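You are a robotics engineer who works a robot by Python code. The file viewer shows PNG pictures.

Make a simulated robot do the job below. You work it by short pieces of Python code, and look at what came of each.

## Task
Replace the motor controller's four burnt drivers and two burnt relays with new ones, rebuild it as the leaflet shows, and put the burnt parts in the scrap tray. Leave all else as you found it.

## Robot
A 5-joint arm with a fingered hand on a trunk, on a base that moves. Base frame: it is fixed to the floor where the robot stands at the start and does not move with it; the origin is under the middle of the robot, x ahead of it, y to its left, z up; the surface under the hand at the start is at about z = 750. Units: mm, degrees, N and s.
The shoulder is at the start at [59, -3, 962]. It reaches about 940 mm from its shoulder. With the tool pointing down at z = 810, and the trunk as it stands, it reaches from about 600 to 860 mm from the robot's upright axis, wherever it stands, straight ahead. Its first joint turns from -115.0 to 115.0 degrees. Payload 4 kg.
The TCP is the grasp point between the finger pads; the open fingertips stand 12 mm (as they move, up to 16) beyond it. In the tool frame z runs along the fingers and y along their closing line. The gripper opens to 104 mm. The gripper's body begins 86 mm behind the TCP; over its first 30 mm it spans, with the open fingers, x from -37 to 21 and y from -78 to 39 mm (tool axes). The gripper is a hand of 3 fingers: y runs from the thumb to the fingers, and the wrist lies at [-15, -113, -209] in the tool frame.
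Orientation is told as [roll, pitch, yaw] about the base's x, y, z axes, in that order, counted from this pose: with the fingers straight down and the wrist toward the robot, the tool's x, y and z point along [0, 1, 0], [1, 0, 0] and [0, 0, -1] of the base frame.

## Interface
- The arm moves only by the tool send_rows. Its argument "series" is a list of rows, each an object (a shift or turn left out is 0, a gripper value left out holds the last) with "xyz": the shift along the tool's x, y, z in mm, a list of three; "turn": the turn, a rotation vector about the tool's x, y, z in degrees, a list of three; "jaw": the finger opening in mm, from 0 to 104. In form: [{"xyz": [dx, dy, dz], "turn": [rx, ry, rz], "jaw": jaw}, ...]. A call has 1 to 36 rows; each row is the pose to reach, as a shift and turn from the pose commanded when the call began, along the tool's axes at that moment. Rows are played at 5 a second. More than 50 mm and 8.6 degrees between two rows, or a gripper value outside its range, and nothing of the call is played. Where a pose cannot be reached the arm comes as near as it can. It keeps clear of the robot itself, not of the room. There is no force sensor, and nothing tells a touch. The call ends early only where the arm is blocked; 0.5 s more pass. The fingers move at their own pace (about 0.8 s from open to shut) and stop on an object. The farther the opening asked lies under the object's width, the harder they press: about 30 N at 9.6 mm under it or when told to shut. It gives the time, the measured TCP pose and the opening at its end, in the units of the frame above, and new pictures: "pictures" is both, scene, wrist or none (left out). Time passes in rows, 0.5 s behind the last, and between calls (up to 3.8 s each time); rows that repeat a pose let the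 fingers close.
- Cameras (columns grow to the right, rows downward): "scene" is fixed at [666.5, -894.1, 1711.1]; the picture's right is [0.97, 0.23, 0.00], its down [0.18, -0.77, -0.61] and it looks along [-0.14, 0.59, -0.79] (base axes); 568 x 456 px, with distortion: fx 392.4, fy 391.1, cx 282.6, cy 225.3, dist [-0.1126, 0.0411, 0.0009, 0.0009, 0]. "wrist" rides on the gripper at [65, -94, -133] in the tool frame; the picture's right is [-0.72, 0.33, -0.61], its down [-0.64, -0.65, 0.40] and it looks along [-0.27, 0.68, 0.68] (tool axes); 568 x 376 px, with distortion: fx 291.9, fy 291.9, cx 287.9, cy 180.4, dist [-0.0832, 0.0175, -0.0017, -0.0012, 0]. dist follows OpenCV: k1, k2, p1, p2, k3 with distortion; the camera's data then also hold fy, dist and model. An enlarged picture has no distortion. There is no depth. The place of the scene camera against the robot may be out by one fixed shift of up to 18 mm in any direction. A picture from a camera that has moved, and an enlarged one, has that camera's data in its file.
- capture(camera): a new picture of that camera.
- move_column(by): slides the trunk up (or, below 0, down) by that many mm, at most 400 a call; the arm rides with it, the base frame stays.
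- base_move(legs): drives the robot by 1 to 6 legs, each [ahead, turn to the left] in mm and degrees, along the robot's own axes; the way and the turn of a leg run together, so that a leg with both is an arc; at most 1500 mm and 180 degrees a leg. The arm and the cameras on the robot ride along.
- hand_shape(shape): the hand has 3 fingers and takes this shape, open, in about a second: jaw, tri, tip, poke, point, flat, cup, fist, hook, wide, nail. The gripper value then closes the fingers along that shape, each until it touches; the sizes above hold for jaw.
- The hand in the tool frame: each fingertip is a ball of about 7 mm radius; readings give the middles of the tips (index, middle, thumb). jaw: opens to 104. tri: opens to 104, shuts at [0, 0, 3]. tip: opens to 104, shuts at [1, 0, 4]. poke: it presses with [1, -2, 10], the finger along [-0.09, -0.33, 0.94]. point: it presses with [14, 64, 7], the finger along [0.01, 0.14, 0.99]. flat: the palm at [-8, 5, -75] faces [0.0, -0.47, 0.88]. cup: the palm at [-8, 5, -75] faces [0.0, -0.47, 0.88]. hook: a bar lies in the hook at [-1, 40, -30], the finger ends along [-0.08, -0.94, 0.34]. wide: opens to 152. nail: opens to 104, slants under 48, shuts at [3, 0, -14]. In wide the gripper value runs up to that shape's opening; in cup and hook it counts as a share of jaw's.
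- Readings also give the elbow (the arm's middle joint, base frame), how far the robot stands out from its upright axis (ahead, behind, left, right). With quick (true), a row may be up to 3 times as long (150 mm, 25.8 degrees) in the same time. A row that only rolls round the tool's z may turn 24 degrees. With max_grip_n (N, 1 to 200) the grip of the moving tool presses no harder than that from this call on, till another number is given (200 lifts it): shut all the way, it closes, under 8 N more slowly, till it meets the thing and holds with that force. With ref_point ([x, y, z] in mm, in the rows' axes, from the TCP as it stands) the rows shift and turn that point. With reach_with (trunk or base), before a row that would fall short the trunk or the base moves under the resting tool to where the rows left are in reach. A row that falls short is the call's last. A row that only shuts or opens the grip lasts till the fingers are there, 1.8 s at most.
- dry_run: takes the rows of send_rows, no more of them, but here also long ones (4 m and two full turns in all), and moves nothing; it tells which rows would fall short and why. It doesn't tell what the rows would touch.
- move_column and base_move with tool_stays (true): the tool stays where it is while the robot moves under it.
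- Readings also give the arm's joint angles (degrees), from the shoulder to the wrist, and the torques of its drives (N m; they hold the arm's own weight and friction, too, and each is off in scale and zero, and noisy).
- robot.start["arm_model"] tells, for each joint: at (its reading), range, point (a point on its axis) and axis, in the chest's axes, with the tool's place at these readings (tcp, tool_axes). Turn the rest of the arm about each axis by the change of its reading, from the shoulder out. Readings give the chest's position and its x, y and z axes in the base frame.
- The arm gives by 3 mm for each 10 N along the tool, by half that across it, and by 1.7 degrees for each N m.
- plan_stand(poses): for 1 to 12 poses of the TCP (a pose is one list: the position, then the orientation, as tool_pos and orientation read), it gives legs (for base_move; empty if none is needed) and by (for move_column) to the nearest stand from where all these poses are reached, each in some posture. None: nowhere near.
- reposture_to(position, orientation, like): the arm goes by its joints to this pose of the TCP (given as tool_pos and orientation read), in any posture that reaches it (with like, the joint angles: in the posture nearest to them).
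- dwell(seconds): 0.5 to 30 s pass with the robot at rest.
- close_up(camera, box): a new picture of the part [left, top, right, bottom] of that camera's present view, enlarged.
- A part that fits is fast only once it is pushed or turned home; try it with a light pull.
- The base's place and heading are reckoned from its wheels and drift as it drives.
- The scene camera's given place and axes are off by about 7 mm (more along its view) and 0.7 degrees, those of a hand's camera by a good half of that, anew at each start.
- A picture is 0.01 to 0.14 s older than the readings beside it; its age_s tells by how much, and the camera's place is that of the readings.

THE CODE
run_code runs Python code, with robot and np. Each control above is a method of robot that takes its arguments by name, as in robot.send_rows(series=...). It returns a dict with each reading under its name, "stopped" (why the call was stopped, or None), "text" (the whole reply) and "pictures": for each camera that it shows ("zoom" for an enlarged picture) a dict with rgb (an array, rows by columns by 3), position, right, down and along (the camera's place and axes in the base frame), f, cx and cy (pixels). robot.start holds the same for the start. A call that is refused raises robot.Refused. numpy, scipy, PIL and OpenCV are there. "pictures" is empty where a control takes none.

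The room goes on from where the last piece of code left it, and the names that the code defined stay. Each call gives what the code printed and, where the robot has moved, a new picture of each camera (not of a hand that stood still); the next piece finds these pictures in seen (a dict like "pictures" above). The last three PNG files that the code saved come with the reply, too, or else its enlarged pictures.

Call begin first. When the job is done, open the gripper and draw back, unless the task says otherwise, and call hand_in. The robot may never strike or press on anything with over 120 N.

Request:
begin()

```text
The code runs in /workdir/runs/start0.
time: 0.0
tool_pos: [682.3, 24.3, 952.7]
orientation: [0.5, 0.0, 0.4]
gripper_width: 103.8
shape: jaw
fingertips: [[5.6, 58.4, 2.8], [-10.9, 58.6, 4.3], [1.1, -59.5, 1.7]]
joint angles: [-1.1, 22.9, 0.0, 88.9, 0.0, 31.2, 0.9]
joint torques: [0.33, -15.65, -1.87, -8.0, 0.0, -0.64, -0.02]
elbow: [224.4, -2.2, 1263.0]
trunk travel left (down, up): [-475.0, 515.0]
robot x, y, heading: [-3.7, -4.2, -0.1]
stands out: [759.0, 286.0, 326.0, 326.0]
chest position: [-0.9, -3.4, 961.1]
chest axes: [[1.0, 0.0, 0.0], [0.0, 1.0, -0.0001], [0.0, 0.0001, 1.0]]
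at 0 s; pictures: scene, wrist
```

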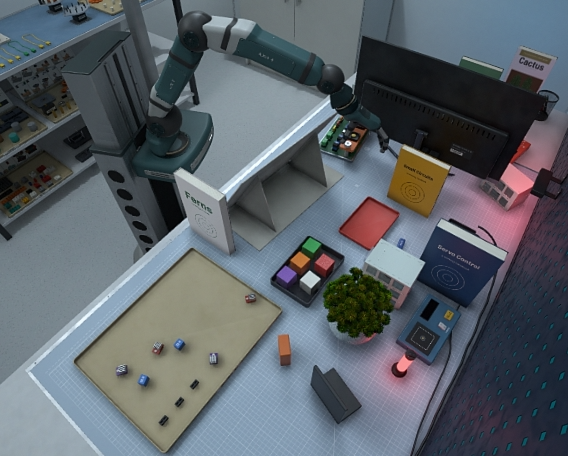

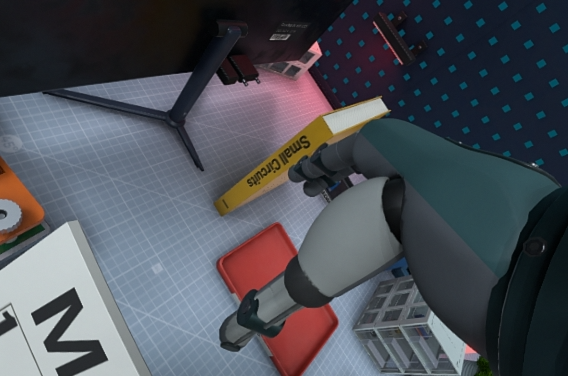

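```python
print(robot.start.keys())
print(robot.start['arm_model'])
for k,v in robot.start['pictures'].items():
    print(k,{a:b for a,b in v.items() if a!='rgb'})
from PIL import Image
def zoom(cam,box,name=None):
    r=robot.close_up(camera=cam,box=box)
    p=r['pictures']['zoom']
    if name: Image.fromarray(p['rgb']).save(name)
    return p
z1=zoom('scene',[300,95,400,175],'a.png')
z2=zoom('scene',[160,120,360,280],'b.png')
z3=zoom('scene',[60,240,300,456],'c.png')
print({a:b for a,b in z1.items() if a!='rgb'}, z1['rgb'].shape)
```

```text
dict_keys(['stopped', 'text', 'time', 'tool_pos', 'orientation', 'gripper_width', 'shape', 'fingertips', 'joint angles', 'joint torques', 'elbow', 'trunk travel left (down, up)', 'robot x, y, heading', 'stands out', 'chest position', 'chest axes', 'pictures', 'arm_model'])
{'at': [-1.1, 22.95, 0.0, 88.89, 0.0, 31.17, 0.9], 'range': [[-112.0, 112.0], [-18.0, 155.0], [0.0, 0.0], [2.0, 147.0], [0.0, 0.0], [-115.0, 115.0], [-172.0, 172.0]], 'point': [[60.0, -0.1, -99.9], [60.0, -0.1, 0.1], [99.6, 0.7, 93.8], [226.7, 3.1, 298.0], [345.9, 5.4, 290.5], [569.7, 9.7, 200.8], [611.8, 10.5, 144.9]], 'axis': [[0.0, 0.0001, -1.0], [-0.0193, 0.9998, 0.0001], [0.0, 0.0, 0.0], [-0.0193, 0.9998, 0.0001], [0.0, 0.0, 0.0], [-0.0193, 0.9998, 0.0001], [0.6017, 0.0117, -0.7987]], 'slides': [False, False, False, False, False, False, False], 'tcp': [683.0, 27.6, -8.3], 'tool_axes': [[-0.0068, 0.9999, 0.0095], [1.0, 0.0068, -0.0001], [-0.0002, 0.0095, -1.0]]}
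scene {'position': array([ 666.5, -894.1, 1711.1]), 'right': array([0.9735, 0.2289, 0.    ]), 'down': array([ 0.1815, -0.7721, -0.609 ]), 'along': array([-0.1394,  0.5928, -0.7932]), 'f': 392.4, 'cx': 282.6, 'cy': 225.3, 'fy': 391.1, 'dist': array([-0.1126,  0.0411,  0.0009,  0.0009,  0.    ]), 'model': 'radial', 'age_s': 0.086}
wrist {'position': array([ 587. ,   88.4, 1086.8]), 'right': array([ 0.3322, -0.7223,  0.6065]), 'down': array([-0.6495, -0.6415, -0.4083]), 'along': array([ 0.684 , -0.2583, -0.6823]), 'f': 291.9, 'cx': 287.9, 'cy': 180.4, 'fy': 291.9, 'dist': array([-0.0832,  0.0175, -0.0017, -0.0012,  0.    ]), 'model': 'radial', 'age_s': 0.034}
{'position': array([ 666.5, -894.1, 1711.1]), 'right': array([0.9735, 0.2289, 0.    ]), 'down': array([ 0.1815, -0.7721, -0.609 ]), 'along': array([-0.1394,  0.5928, -0.7932]), 'f': 2138.6, 'cx': -90.6, 'cy': 728.6, 'age_s': 0.086} (453, 568, 3)
at 0 s; pictures: a.png, b.png, c.png
```

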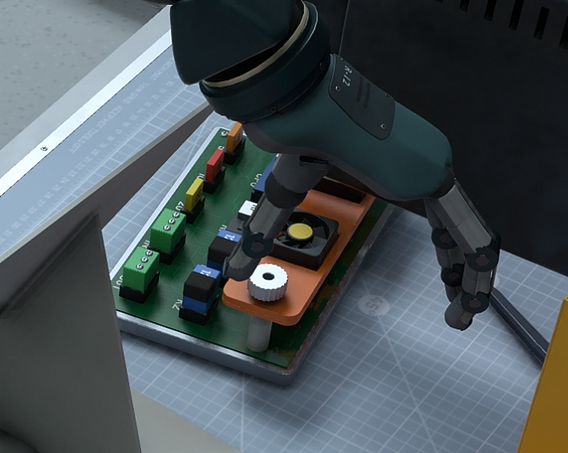

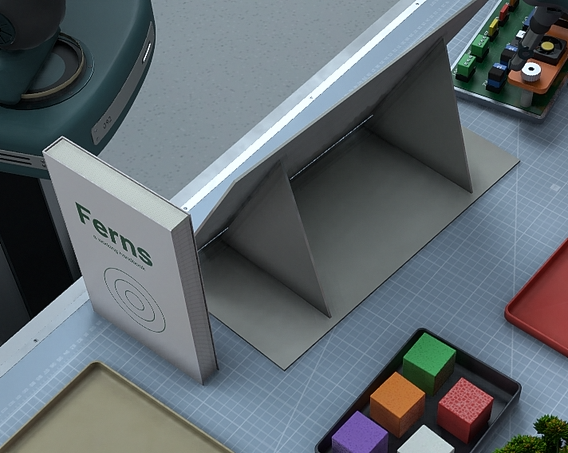

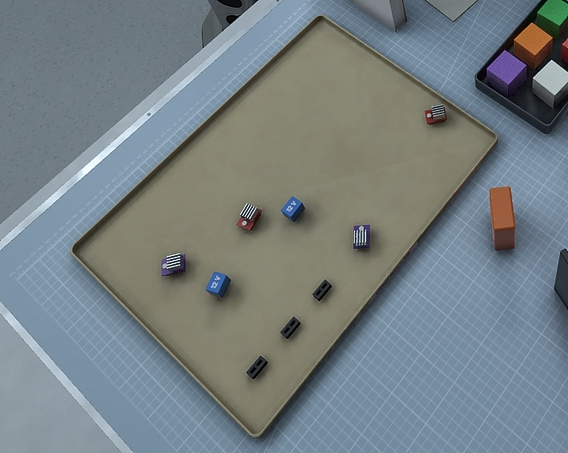

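```python
import cv2, json
from scipy.spatial.transform import Rotation as Rot
np.set_printoptions(precision=1,suppress=True,linewidth=160)
def ray(p,uv):
    u,v=uv
    if 'dist' in p and p['dist'] is not None:
        K=np.array([[p['f'],0,p['cx']],[0,p.get('fy',p['f']),p['cy']],[0,0,1]])
        x,y=cv2.undistortPointsIter(np.array([[[u,v]]],float),K,np.array(p['dist'],float),None,None,(3,50,1e-9))[0,0]
    else:
        x=(u-p['cx'])/p['f'];y=(v-p['cy'])/p['f']
    d=np.array(p['along'])+x*np.array(p['right'])+y*np.array(p['down'])
    return np.array(p['position'],float),d/np.linalg.norm(d)
def hit(p,uv,z=750):
    o,d=ray(p,uv);return o+d*(z-o[2])/d[2]
def proj(p,P):
    P=np.atleast_2d(np.array(P,float))-p['position']
    c=np.stack([P@p['right'],P@p['down'],P@p['along']],1)
    x=c[:,0]/c[:,2];y=c[:,1]/c[:,2]
    if 'dist' in p and p['dist'] is not None:
        k1,k2,p1,p2,k3=p['dist'];r2=x*x+y*y;f=1+k1*r2+k2*r2**2+k3*r2**3
        x,y=x*f+2*p1*x*y+p2*(r2+2*x*x),y*f+p1*(r2+2*y*y)+2*p2*x*y
    return np.stack([p['f']*x+p['cx'],p.get('fy',p['f'])*y+p['cy']],1)
def tri(obs):
    A=np.zeros((3,3));b=np.zeros(3);rs=[]
    for p,uv in obs:
        o,d=ray(p,uv);M=np.eye(3)-np.outer(d,d);A+=M;b+=M@o;rs.append((o,M))
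    X=np.linalg.solve(A,b)
    return X,[round(float(np.linalg.norm(M@(X-o))),2) for o,M in rs]
S0=robot.start['pictures']['scene'];W0=robot.start['pictures']['wrist']
for n,uv in dict(edge1=(28,372),edge2=(190,228),edge3=(325,100),trayA=(75,360),trayB=(194,248),trayC=(283,312),trayD=(167,452),red1=(339,231),red2=(366,197),red3=(399,213),red4=(372,250),board1=(351,163),board2=(320,151),leaf1=(260,250),leaf2=(343,177),fern=(232,254),mon=(388,148),yel1=(388,197),yel2=(428,216)).items():
    print(n,hit(S0,uv))
z=zoom('scene',[330,20,568,220],'a.png')
z=zoom('scene',[260,190,520,430],'b.png')
Image.fromarray(S0['rgb']).resize((1420,1140),Image.LANCZOS).save('c.png')
```

```text
edge1 [ -17.7 -773.9  750. ]
edge2 [ 221.2 -251.6  750. ]
edge3 [518.2 507.8 750. ]
trayA [  85.2 -714.3  750. ]
trayB [ 260.5 -319.2  750. ]
trayC [ 565.1 -458.5  750. ]
trayD [ 393.8 -848.5  750. ]
red1 [ 670.6 -157.8  750. ]
red2 [737.6   1.6 750. ]
red3 [848.2 -42.2 750. ]
red4 [ 776.4 -205.2  750. ]
board1 [669.5 151.5 750. ]
board2 [551.7 188.2 750. ]
leaf1 [ 453.8 -280.7  750. ]
leaf2 [651.2  75.5 750. ]
fern [ 377.6 -313.3  750. ]
mon [793.7 265.  750. ]
yel1 [808.9  18.8 750. ]
yel2 [940.7 -32.8 750. ]
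at 0 s; pictures: a.png, b.png, c.png
```

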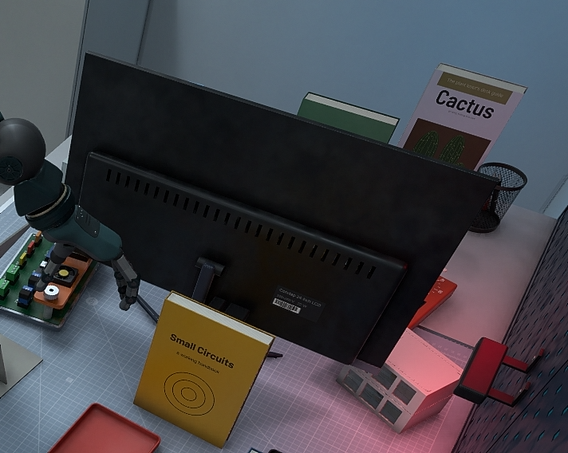

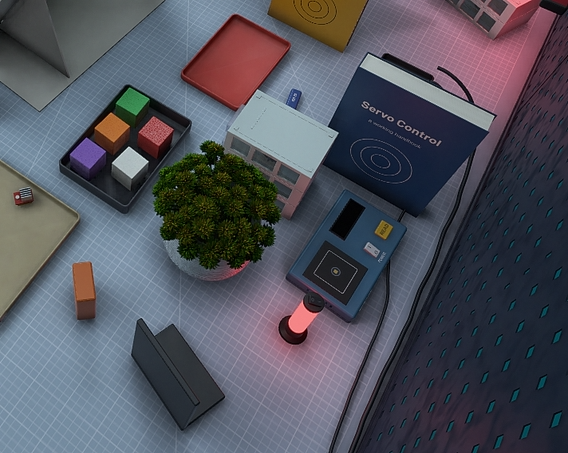

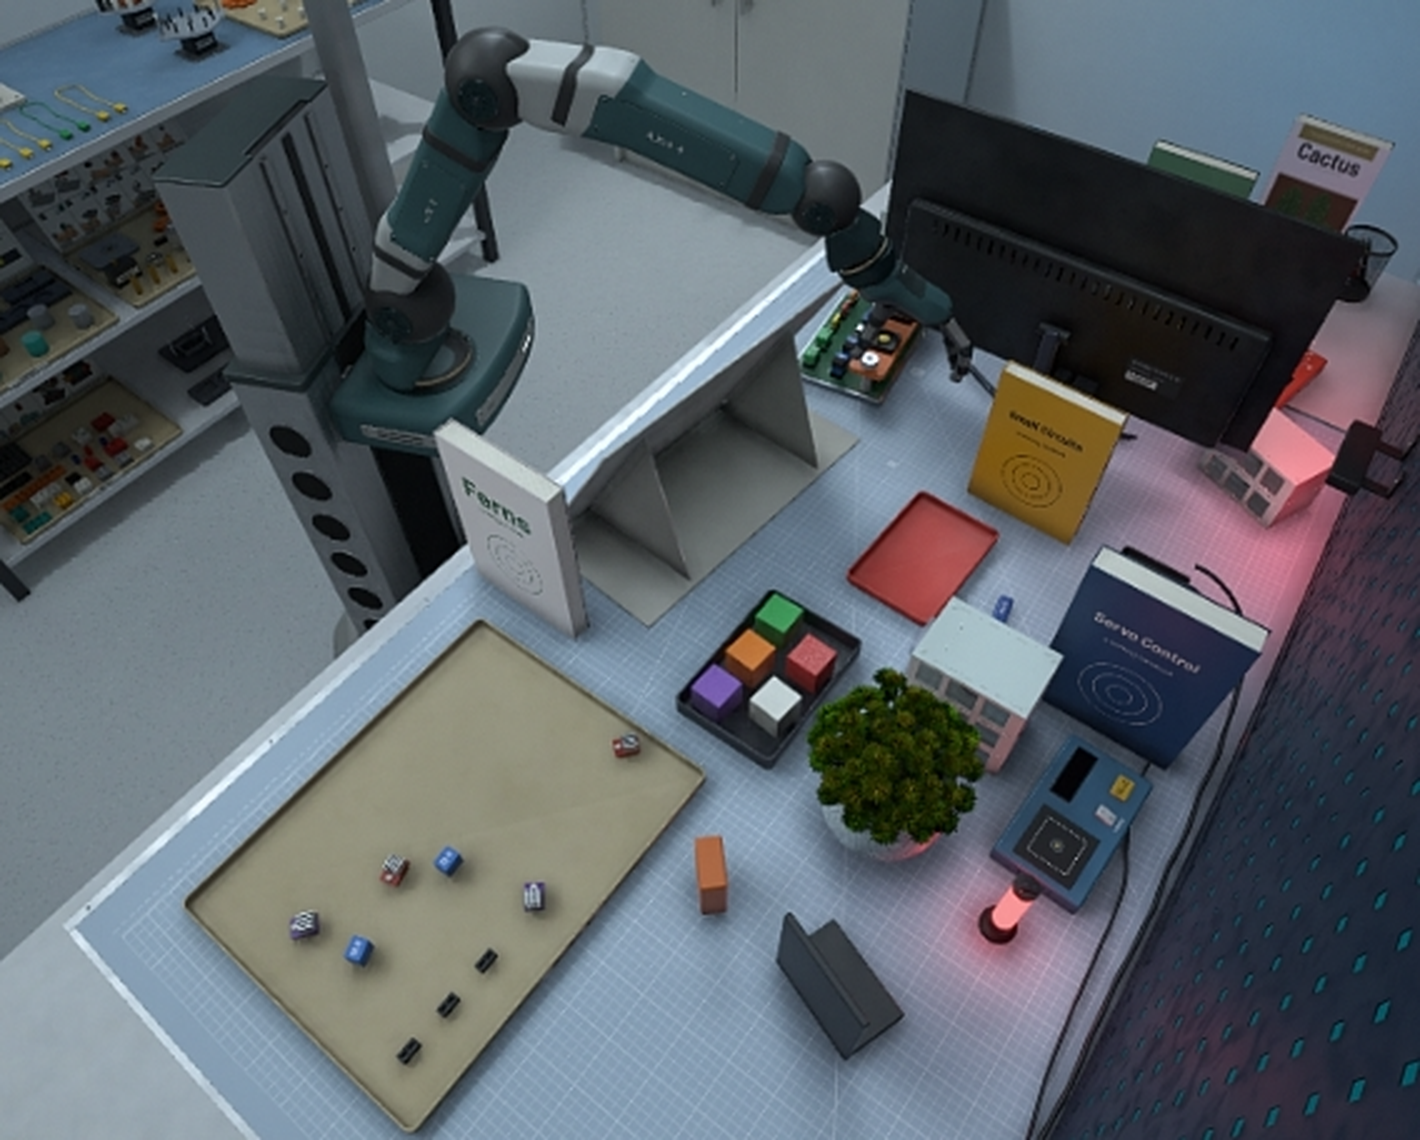

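```python
AM=robot.start['arm_model']
JI=[0,1,3,5,6]
Q0=np.array(AM['at'])[JI]; PT=np.array(AM['point'])[JI]; AX=np.array(AM['axis'])[JI]; AX/=np.linalg.norm(AX,axis=1)[:,None]
LIM=np.array(AM['range'])[JI]
R0=np.array([[0,1,0],[1,0,0],[0,0,-1.]]).T
def ortho(M):
    U,_,V=np.linalg.svd(M);return U@V
TA=ortho(np.array(AM['tool_axes']).T); TP=np.array(AM['tcp'])
def fk_c(q):
    R=TA.copy();p=TP.copy()
    for i in range(4,-1,-1):
        Ri=Rot.from_rotvec(AX[i]*np.radians(q[i]-Q0[i])).as_matrix()
        p=PT[i]+Ri@(p-PT[i]);R=Ri@R
    return p,R
def rpy2R(o): return Rot.from_euler('xyz',o,degrees=True).as_matrix()@R0
def R2rpy(R): return Rot.from_matrix(R@R0.T).as_euler('xyz',degrees=True)
ST={}
def upd(r):
    global ST
    if 'tool_pos' in r: ST=r
    return r
upd(robot.start)
def chest(): return np.array(ST['chest position']),ortho(np.array(ST['chest axes']).T)
def fk(q):
    c,C=chest();p,R=fk_c(q);return c+C@p,C@R
def qnow(): return np.array(ST['joint angles'])[JI]
def pose(): return np.array(ST['tool_pos']),rpy2R(ST['orientation'])
def show():
    print('t',ST['time'],'pos',ST['tool_pos'],'ori',ST['orientation'],'w',ST['gripper_width'],'q',qnow(),'base',ST['robot x, y, heading'],'chest z',ST['chest position'][2],'stopped',ST['stopped'])
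print(fk(qnow()),pose())
print(robot.dry_run(series=[{'xyz':[0,-250,0]}])['text'])
print(robot.dry_run(series=[{'xyz':[0,-100,-100]}])['text'])
print(robot.dry_run(series=[{'turn':[0,0,20]}])['text'])
for n,uv in dict(s1=(8,236),s2=(196,103),cab=(250,65),cab2=(330,85),base=(135,255)).items(): print(n,hit(S0,uv,0))
z=zoom('scene',[0,0,280,290],'a.png')
```

```text
(array([681.9,  24.2, 953.2]), array([[-0.,  1., -0.],
       [ 1.,  0.,  0.],
       [ 0.,  0., -1.]])) (array([682.3,  24.3, 952.7]), array([[-0.,  1., -0.],
       [ 1.,  0.,  0.],
       [ 0.,  0., -1.]]))
every row is in reach
fingertips at the last pose, as now bent (base frame): [[490.0, 29.0, 951.0], [491.0, 12.0, 950.0], [373.0, 23.0, 952.0]]
every row is in reach
fingertips at the last pose, as now bent (base frame): [[640.0, 30.0, 1051.0], [641.0, 13.0, 1050.0], [523.0, 23.0, 1052.0]]
would fall short: row 1 (row 1: the arm can't take that pose from this posture; short by 2.0 mm and 18.0 degrees; no clear posture reaches the last pose from here; it does with the tool turned by [14.0, 6.0, 0.0] degrees about the base axes; with reach_with the robot looks for a place from which the rows are in reach)
fingertips at the last pose, as now bent (base frame): [[739.0, 11.0, 951.0], [734.0, -5.0, 949.0], [626.0, 45.0, 952.0]]
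s1 [-1132.8   -45.      0. ]
s2 [-520.8 1353.1    0. ]
cab [-280.8 1955.     0. ]
cab2 [ 408.2 1810.2    0. ]
base [-347.7   13.6    0. ]
at 0 s; pictures: scene, wrist, a.png
```

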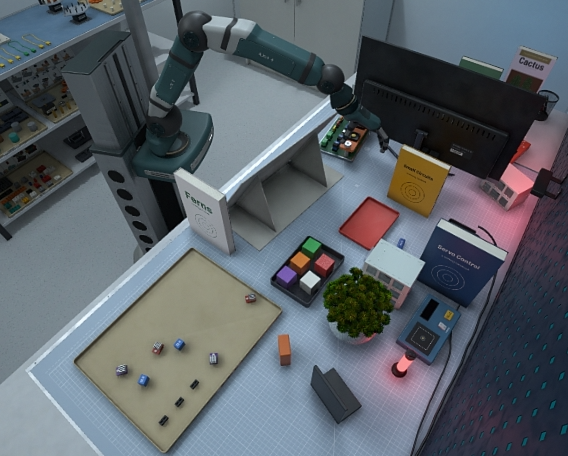

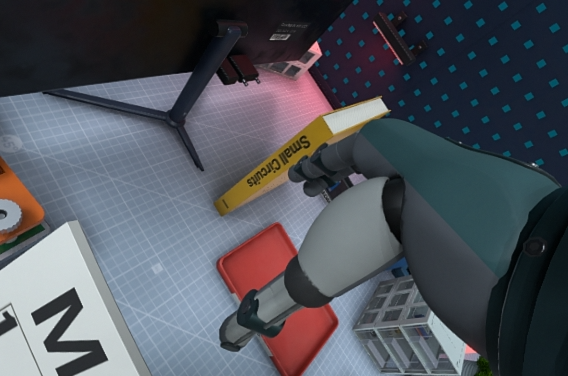

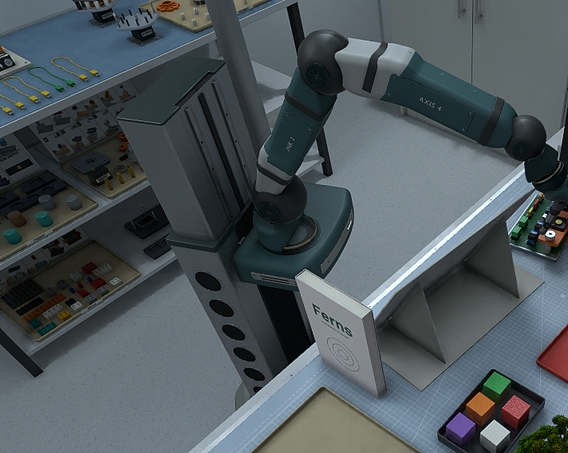

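```python
from scipy.optimize import least_squares
def ik(p,R,q0=None,w=3.0):
    q0=qnow() if q0 is None else q0
    def f(q):
        pp,RR=fk(q)
        return np.r_[pp-p,w*np.degrees(Rot.from_matrix(RR@R.T).as_rotvec())]
    s=least_squares(f,np.clip(q0,LIM[:,0]+.01,LIM[:,1]-.01),bounds=(LIM[:,0],LIM[:,1]))
    e=f(s.x);return s.x,np.linalg.norm(e[:3]),np.linalg.norm(e[3:])/w
def mkrows(poses,ref=None,jaw=None):
    p0,Rr=pose() if ref is None else ref
    rows=[]
    for p,R in poses:
        d={'xyz':[float(x) for x in Rr.T@(p-p0)],'turn':[float(x) for x in np.degrees(Rot.from_matrix(Rr.T@R).as_rotvec())]}
        if jaw is not None:d['jaw']=float(jaw)
        rows.append(d)
    return rows
def send(rows,**kw):
    r=upd(robot.send_rows(series=rows,**kw))
    if r['stopped'] or 'short' in r['text']: print('!!',r['stopped'],r['text'][:600])
    return r
def jmove(q1,step=35,rs=6,jaw=None):
    q1=np.array(q1,float)
    for it in range(6):
        q0=qnow()
        pm,Rm=pose();pf,Rf=fk(q0)
        n=1
        while True:
            ps=[fk(q0+(q1-q0)*k/n) for k in range(n+1)]
            if all(np.linalg.norm(a[0]-b[0])<=step and np.degrees(Rot.from_matrix(a[1].T@b[1]).magnitude())<=rs for a,b in zip(ps,ps[1:])):break
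            n+=1
        m=min(n,30)
        r=send(mkrows(ps[1:m+1],ref=(pf,Rf),jaw=jaw))
        if m==n or r['stopped']:break
    return r
def cap(cam='wrist',name=None,scale=None):
    p=robot.capture(camera=cam)['pictures'][cam]
    if name:
        im=Image.fromarray(p['rgb'])
        if scale: im=im.resize((int(im.width*scale),int(im.height*scale)),Image.LANCZOS)
        im.save(name)
    return p
r=upd(robot.move_column(by=150));show()
q,e1,e2=ik(np.array([380,10,1120.]),rpy2R([0,0,0]));print(q,e1,e2)
```

```text
t 2.4 pos [681.9, 25.7, 1101.7] ori [0.6, 0.0, 0.4] w 103.8 q [-1.2 23.  88.8 31.2  0.9] base [-3.7, -4.2, -0.1] chest z 1110.6 stopped None
[  0.2 -18.  131.5  39.6  -0.7] 26.9866737191863 10.121653785775129
at 2 s; pictures: scene, wrist
```

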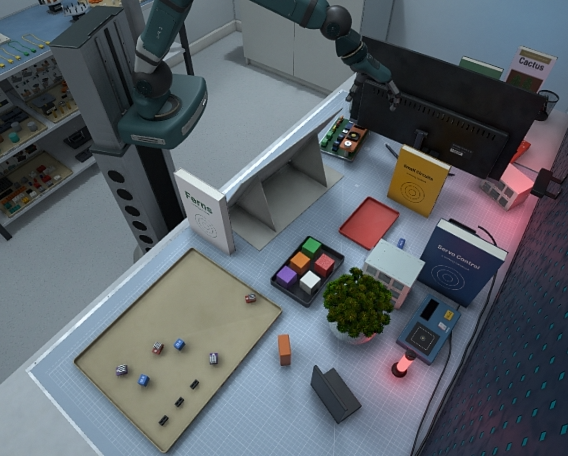

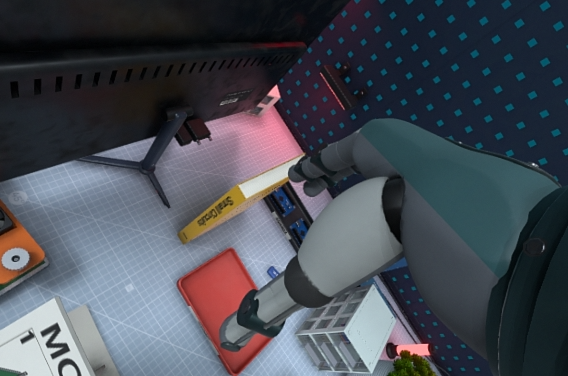

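```python
zb=zoom('scene',[305,100,385,170],'a.png')
CAMP=np.array([65,-94,-133.]);CAMA=np.array([-0.27,0.68,0.68])
for q in ([0,-10,125,60,0],[0,-10,125,60,-20],[0,-10,125,60,20],[-10,-10,125,60,0]):
    p,R=fk(np.array(q,float));print(q,p,R2rpy(R),p+R@CAMP,R@CAMA*100)
```

```text
[0, -10, 125, 60, 0] [ 360.5   11.9 1097.8] [-0. 32.  0.] [ 351.2   76.9 1260.4] [ 21.6 -27.  -93.7]
[0, -10, 125, 60, -20] [ 357.5   -1.  1097.6] [-2.  32.3 18.9] [ 325.8   61.7 1258.2] [ 30.  -20.8 -93. ]
[0, -10, 125, 60, 20] [ 367.8   23.1 1098.5] [  2.   32.3 -18.8] [ 380.4   82.5 1263. ] [ 11.6 -29.9 -94.6]
[-10, -10, 125, 60, 0] [ 353.3   63.9 1097.8] [-0. 32. 10.] [ 332.9  126.3 1260.4] [ 26.  -22.8 -93.7]
at 2 s; pictures: a.png
```

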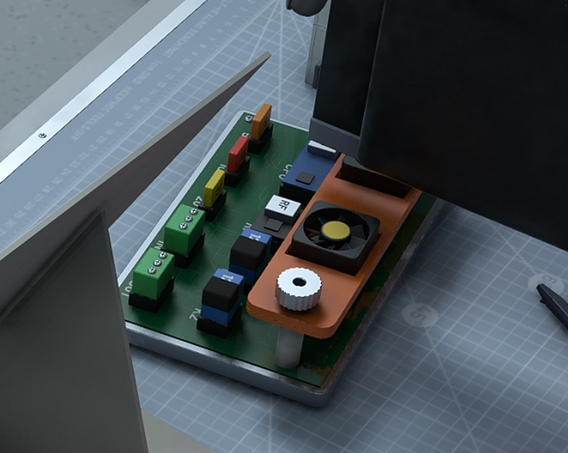

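```python
r=jmove([0,-10,125,60,0]);show()
```

```text
t 4.8 pos [359.0, 11.8, 1098.4] ori [0.0, 31.7, -0.3] w 103.6 q [  0.  -10.3 125.3  59.6   0.2] base [-3.7, -4.2, -0.1] chest z 1110.7 stopped None
at 5 s; pictures: scene, wrist
```

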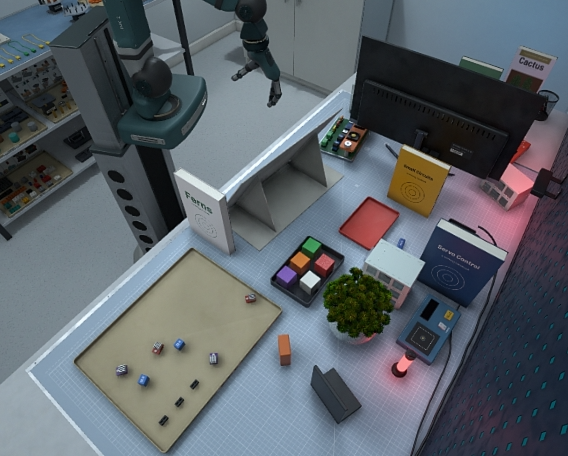

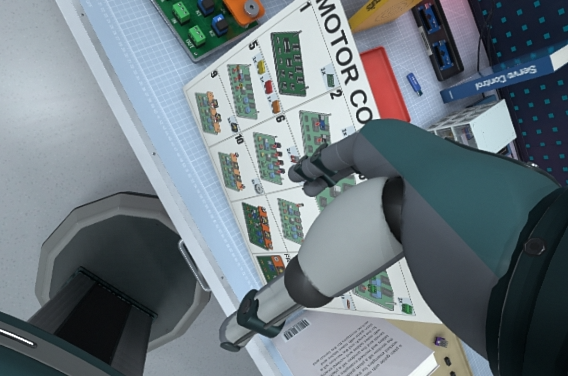

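```python
W1=seen['wrist']
r=jmove([35,-10,125,55,0]);show()
```

```text
t 6.6 pos [332.8, -175.2, 1098.8] ori [-0.1, 27.3, -34.8] w 103.6 q [ 34.9  -9.7 124.6  55.4  -0.1] base [-3.7, -4.2, -0.1] chest z 1110.7 stopped None
at 7 s; pictures: scene, wrist
```

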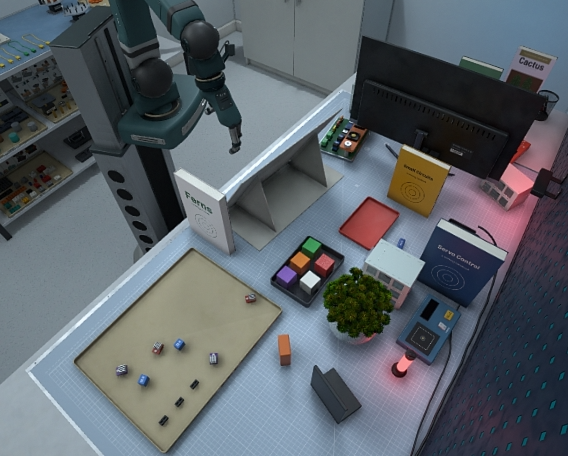

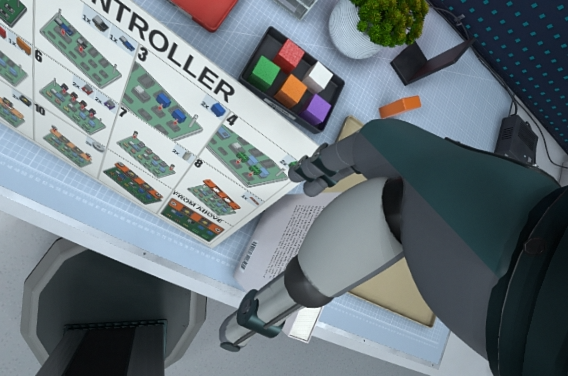

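```python
W2=seen['wrist']
for a,b in [((238,140),(40,109)),((280,118),(38,57))]:
    print(tri([(W1,a),(W2,b)]))
print(tri([(W1,(436,322)),(W2,(313,142))]))
def zz(cam,box,name,rot=0,sc=1.6):
    p=zoom(cam,box);im=Image.fromarray(p['rgb']);im=im.resize((int(im.width*sc),int(im.height*sc)),Image.LANCZOS).rotate(rot,expand=True,resample=Image.BICUBIC);im.save(name);return p
zz('wrist',[150,100,300,250],'a.png',33,2)
zz('wrist',[90,50,240,220],'b.png',33,2)
zz('wrist',[10,0,160,180],'c.png',33,2)
```

```text
(array([450.1,  50.9, 825.1]), [0.5, 0.5])
(array([489.8,  32.8, 900.8]), [1.74, 1.74])
(array([ 401.7, -225.4, 1031.4]), [6.2, 6.2])
at 7 s; pictures: a.png, b.png, c.png
```

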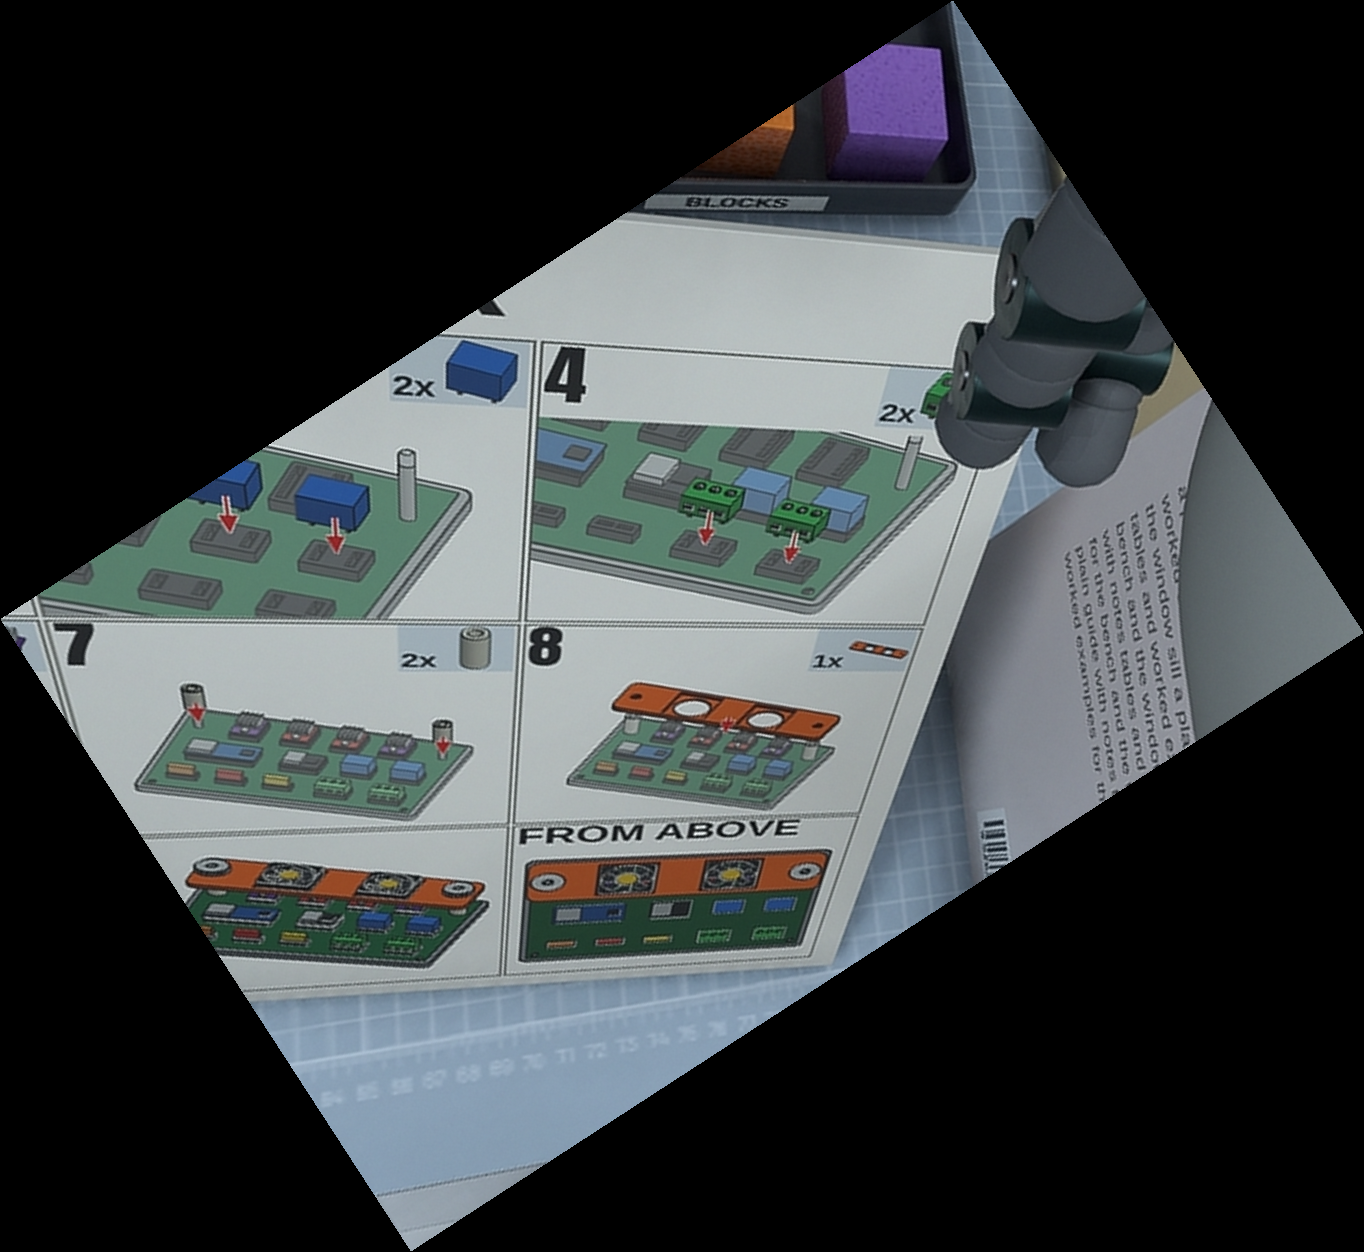

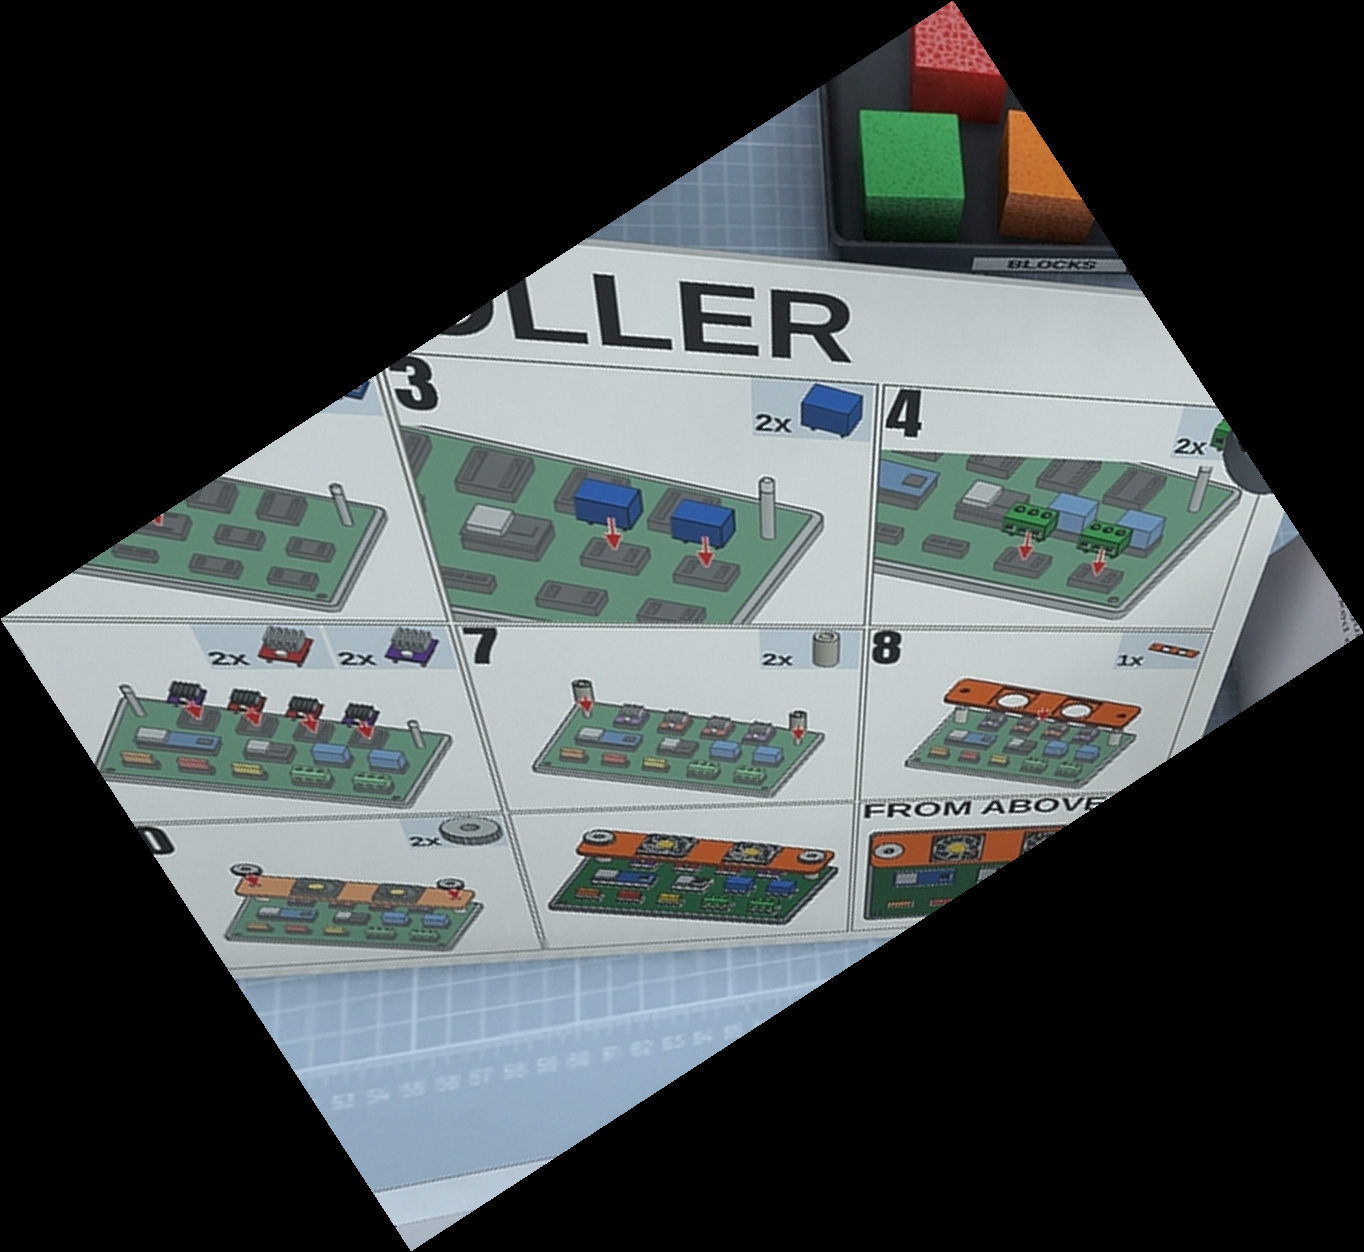

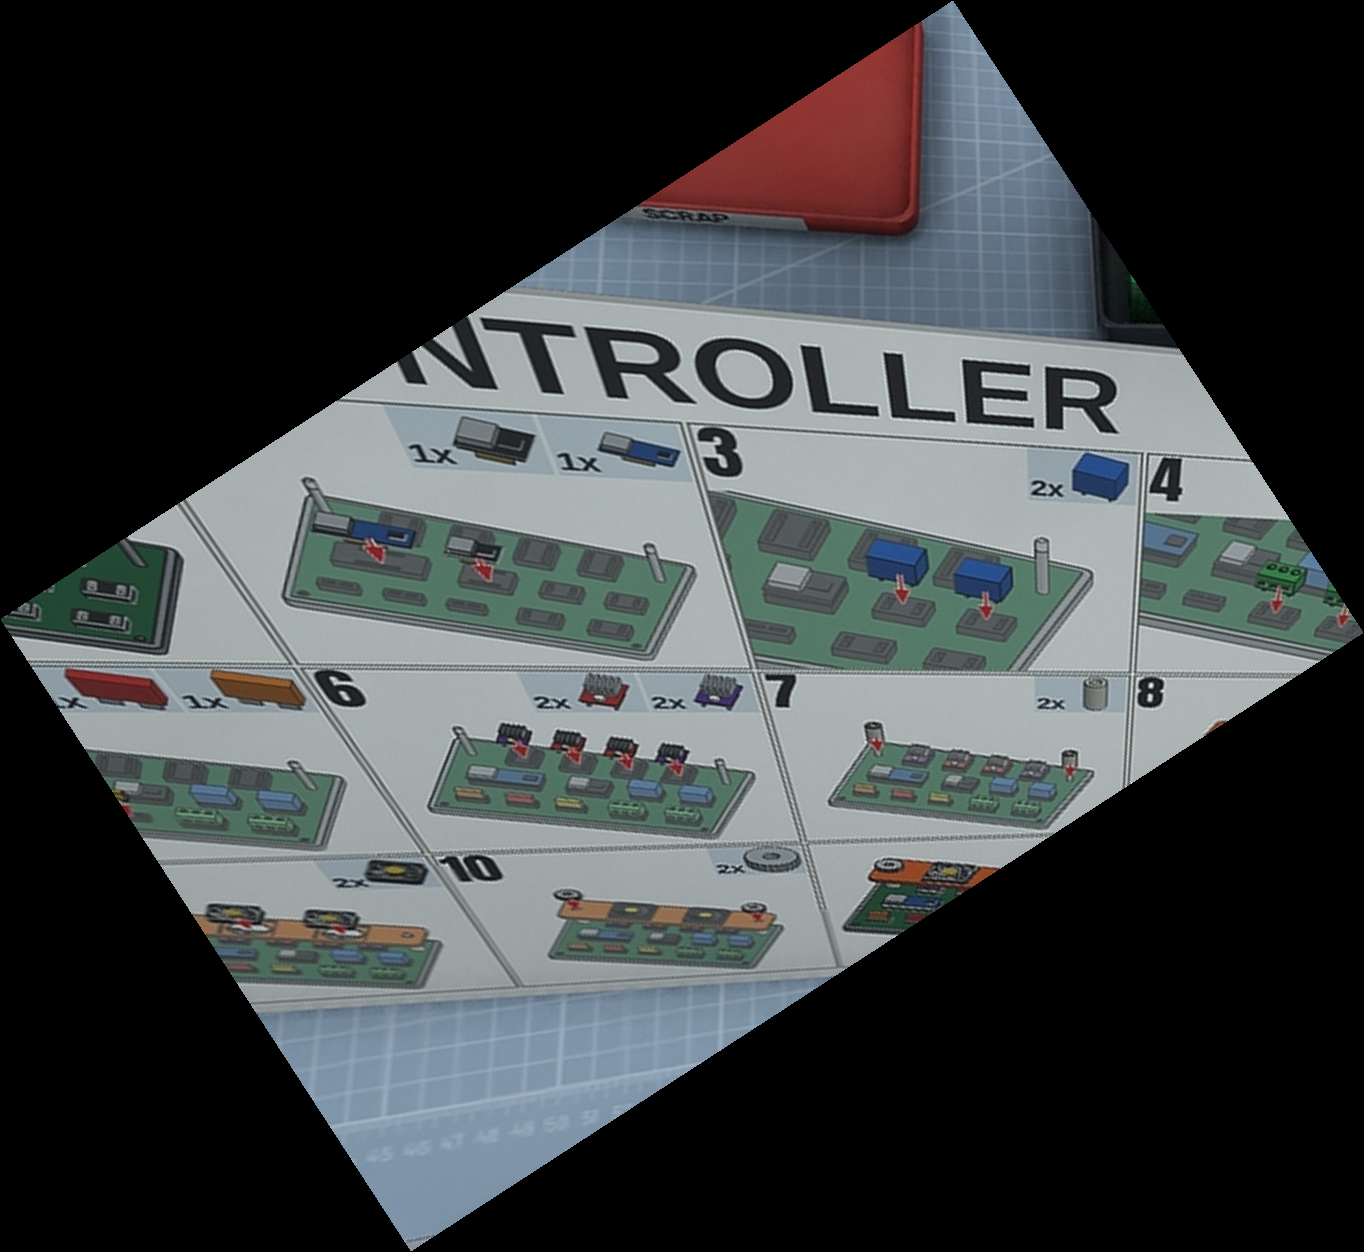

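```python
def oview(cam,org,u,v,w,h,res,name=None,grid=None,maxz=6):
    # plane picture: centre org, u to the right, v upward; res px per mm
    org=np.array(org,float);u=np.array(u,float);v=np.array(v,float)
    W=int(w*res);H=int(h*res)
    a,b=np.meshgrid((np.arange(W)-W/2+.5)/res,-(np.arange(H)-H/2+.5)/res)
    P=org+a.reshape(-1,1)*u+b.reshape(-1,1)*v
    base=cap(cam);uv=proj(base,P);hh,ww=base['rgb'].shape[:2]
    out=cv2.remap(base['rgb'],uv[:,0].reshape(H,W).astype('f4'),uv[:,1].reshape(H,W).astype('f4'),cv2.INTER_LINEAR)
    ok=(uv[:,0]>0)&(uv[:,0]<ww)&(uv[:,1]>0)&(uv[:,1]<hh)
    if ok.any():
        x0,y0=uv[ok].min(0);x1,y1=uv[ok].max(0)
        need=min(maxz,max(1.2,res*np.linalg.norm(org-base['position'])/base['f']*1.2))
        tw=ww/need;th=hh/need
        nx=max(1,int(np.ceil((x1-x0+6)/(tw-8))));ny=max(1,int(np.ceil((y1-y0+6)/(th-8))))
        best=np.full((H,W),-1e9)
        for i in range(nx):
            for j in range(ny):
                cx=x0+(x1-x0)*(i+.5)/nx;cy=y0+(y1-y0)*(j+.5)/ny
                l=np.clip(cx-tw/2,0,ww-tw);t=np.clip(cy-th/2,0,hh-th)
                if not ((uv[:,0]>l)&(uv[:,0]<l+tw)&(uv[:,1]>t)&(uv[:,1]<t+th)).any():continue
                z=zoom(cam,[int(l),int(t),int(l+tw),int(t+th)]);m=proj(z,P);zh,zw=z['rgb'].shape[:2]
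                mx=m[:,0].reshape(H,W).astype('f4');my=m[:,1].reshape(H,W).astype('f4')
                sc=np.minimum(np.minimum(mx,zw-1-mx),np.minimum(my,zh-1-my))
                k=(sc>0)&(sc>best);im=cv2.remap(z['rgb'],mx,my,cv2.INTER_CUBIC);out[k]=im[k];best[k]=sc[k]
    raw=out.copy()
    if grid:
        for g in np.arange(-int(w/2/grid)*grid,w/2,grid):
            x=int(W/2+g*res);cv2.line(out,(x,0),(x,8),(255,255,0),1);cv2.line(out,(x,H-8),(x,H),(255,255,0),1);cv2.putText(out,'%d'%g,(x-8,20),0,.35,(255,255,0),1)
        for g in np.arange(-int(h/2/grid)*grid,h/2,grid):
            y=int(H/2-g*res);cv2.line(out,(0,y),(8,y),(255,255,0),1);cv2.line(out,(W-8,y),(W,y),(255,255,0),1);cv2.putText(out,'%d'%g,(10,y+4),0,.35,(255,255,0),1)
    if name:Image.fromarray(out).save(name)
    def topt(x,y): return org+(x-W/2+.5)/res*u-(y-H/2+.5)/res*v
    return dict(img=raw,topt=topt,campos=np.array(base['position']),base=base)
r=jmove([8,-14,128,48,0]);show()
lu=-np.array([np.cos(np.radians(61)),np.sin(np.radians(61)),0]);ln=np.array([.875,-.485,0]);lv=ln*.5+np.array([0,0,.866])
lo=np.array([450.1,50.9,825.1])
o=oview('wrist',lo+lu*30+lv*60,lu,lv,320,300,3.2,'a.png')
```

```text
t 8.3 pos [389.4, -34.9, 1103.1] ori [0.1, 19.0, -8.1] w 103.6 q [  8.2 -14.  128.   48.    0. ] base [-3.7, -4.2, -0.1] chest z 1110.7 stopped None
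at 8 s; pictures: scene, wrist, a.png
```

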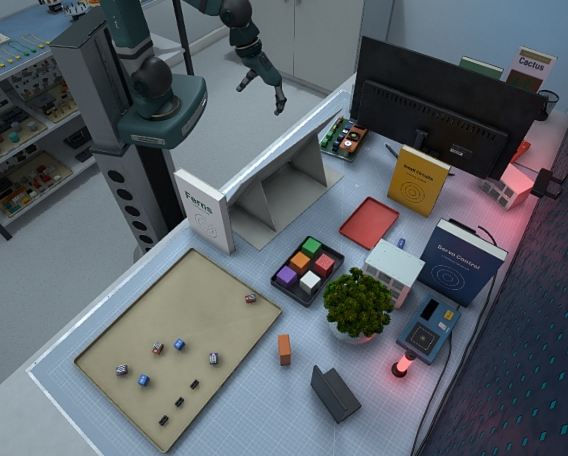

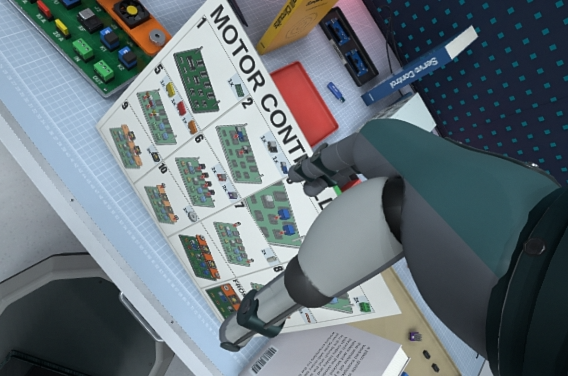

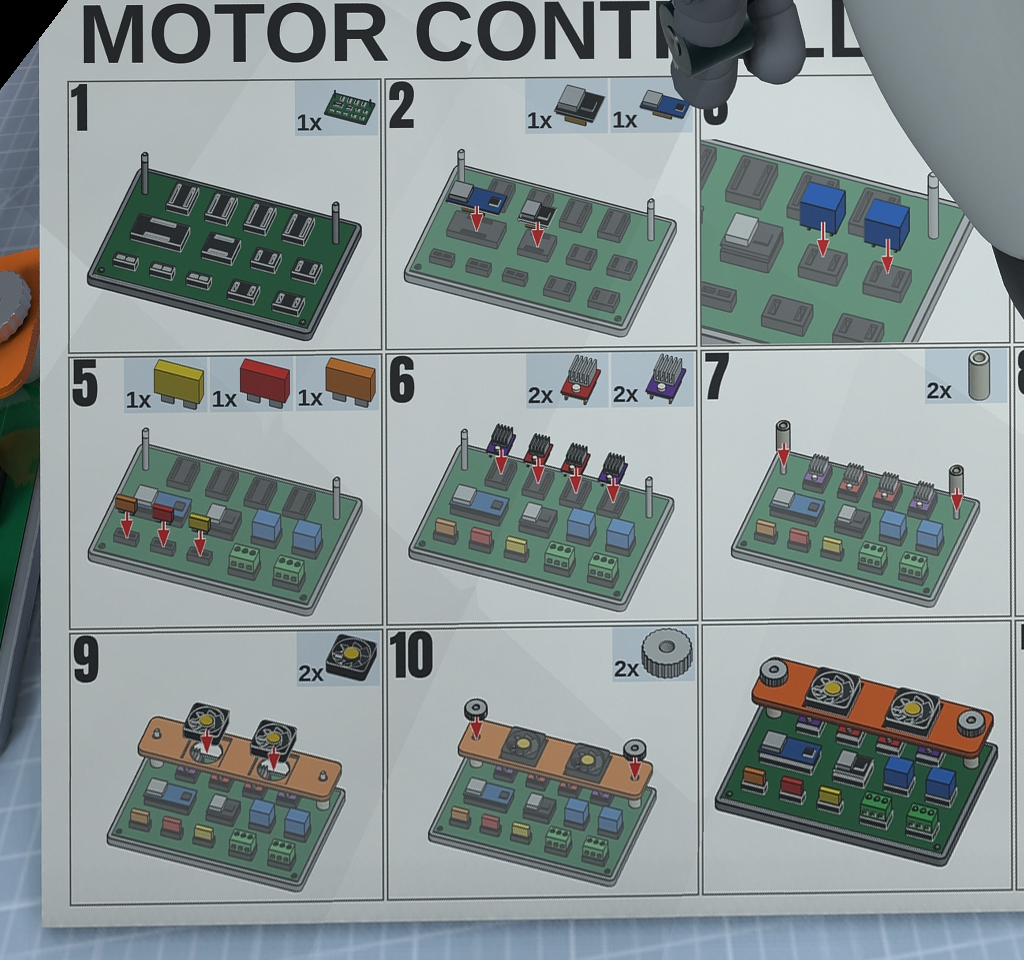

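```python
c=o['topt'](700,470)
o2=oview('wrist',c,lu,lv,190,85,7,'a.png')
r=jmove([-22,-8,120,52,0]);show()
```

```text
t 10.6 pos [390.3, 149.4, 1118.8] ori [0.0, 21.1, 22.2] w 103.6 q [-22.3  -7.9 119.9  52.    0.2] base [-3.7, -4.2, -0.1] chest z 1110.7 stopped None
at 11 s; pictures: scene, wrist, a.png
```

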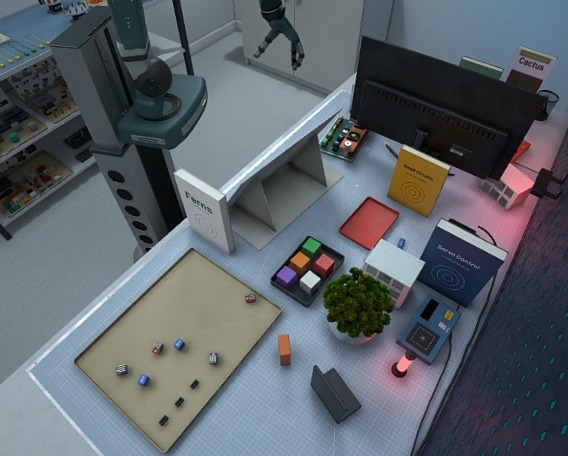

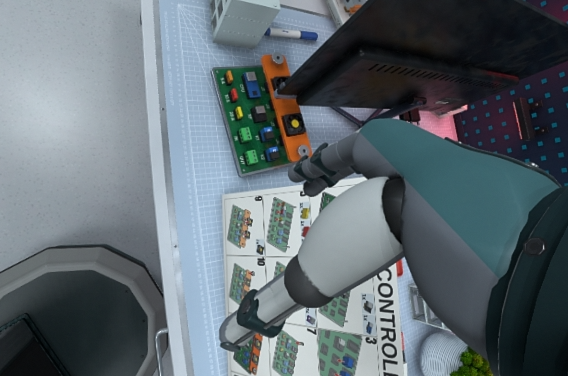

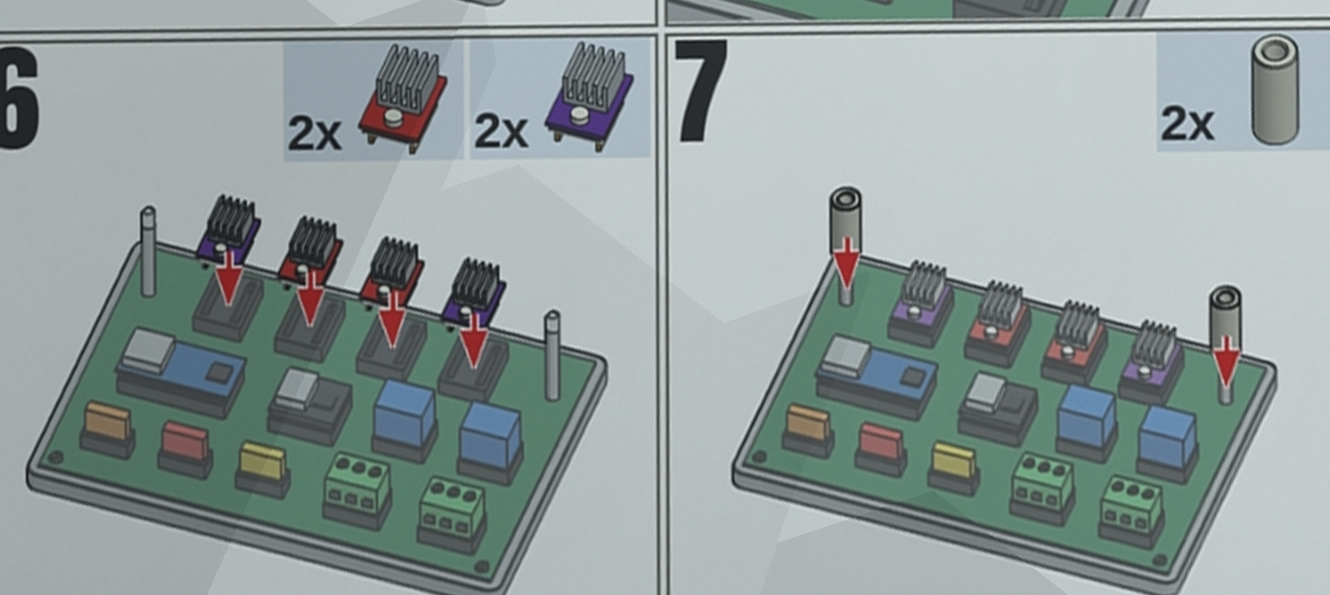

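```python
W3=seen['wrist']
zA=zoom('wrist',[190,30,340,180],'a.png')
r=jmove([-42,-2,115,52,0]);show()
W4=cap()
```

```text
t 12.4 pos [340.9, 270.1, 1110.2] ori [0.0, 22.2, 42.1] w 103.6 q [-42.   -2.  115.2  52.1  -0.1] base [-3.7, -4.2, -0.1] chest z 1110.7 stopped None
at 12 s; pictures: scene, wrist, a.png
```

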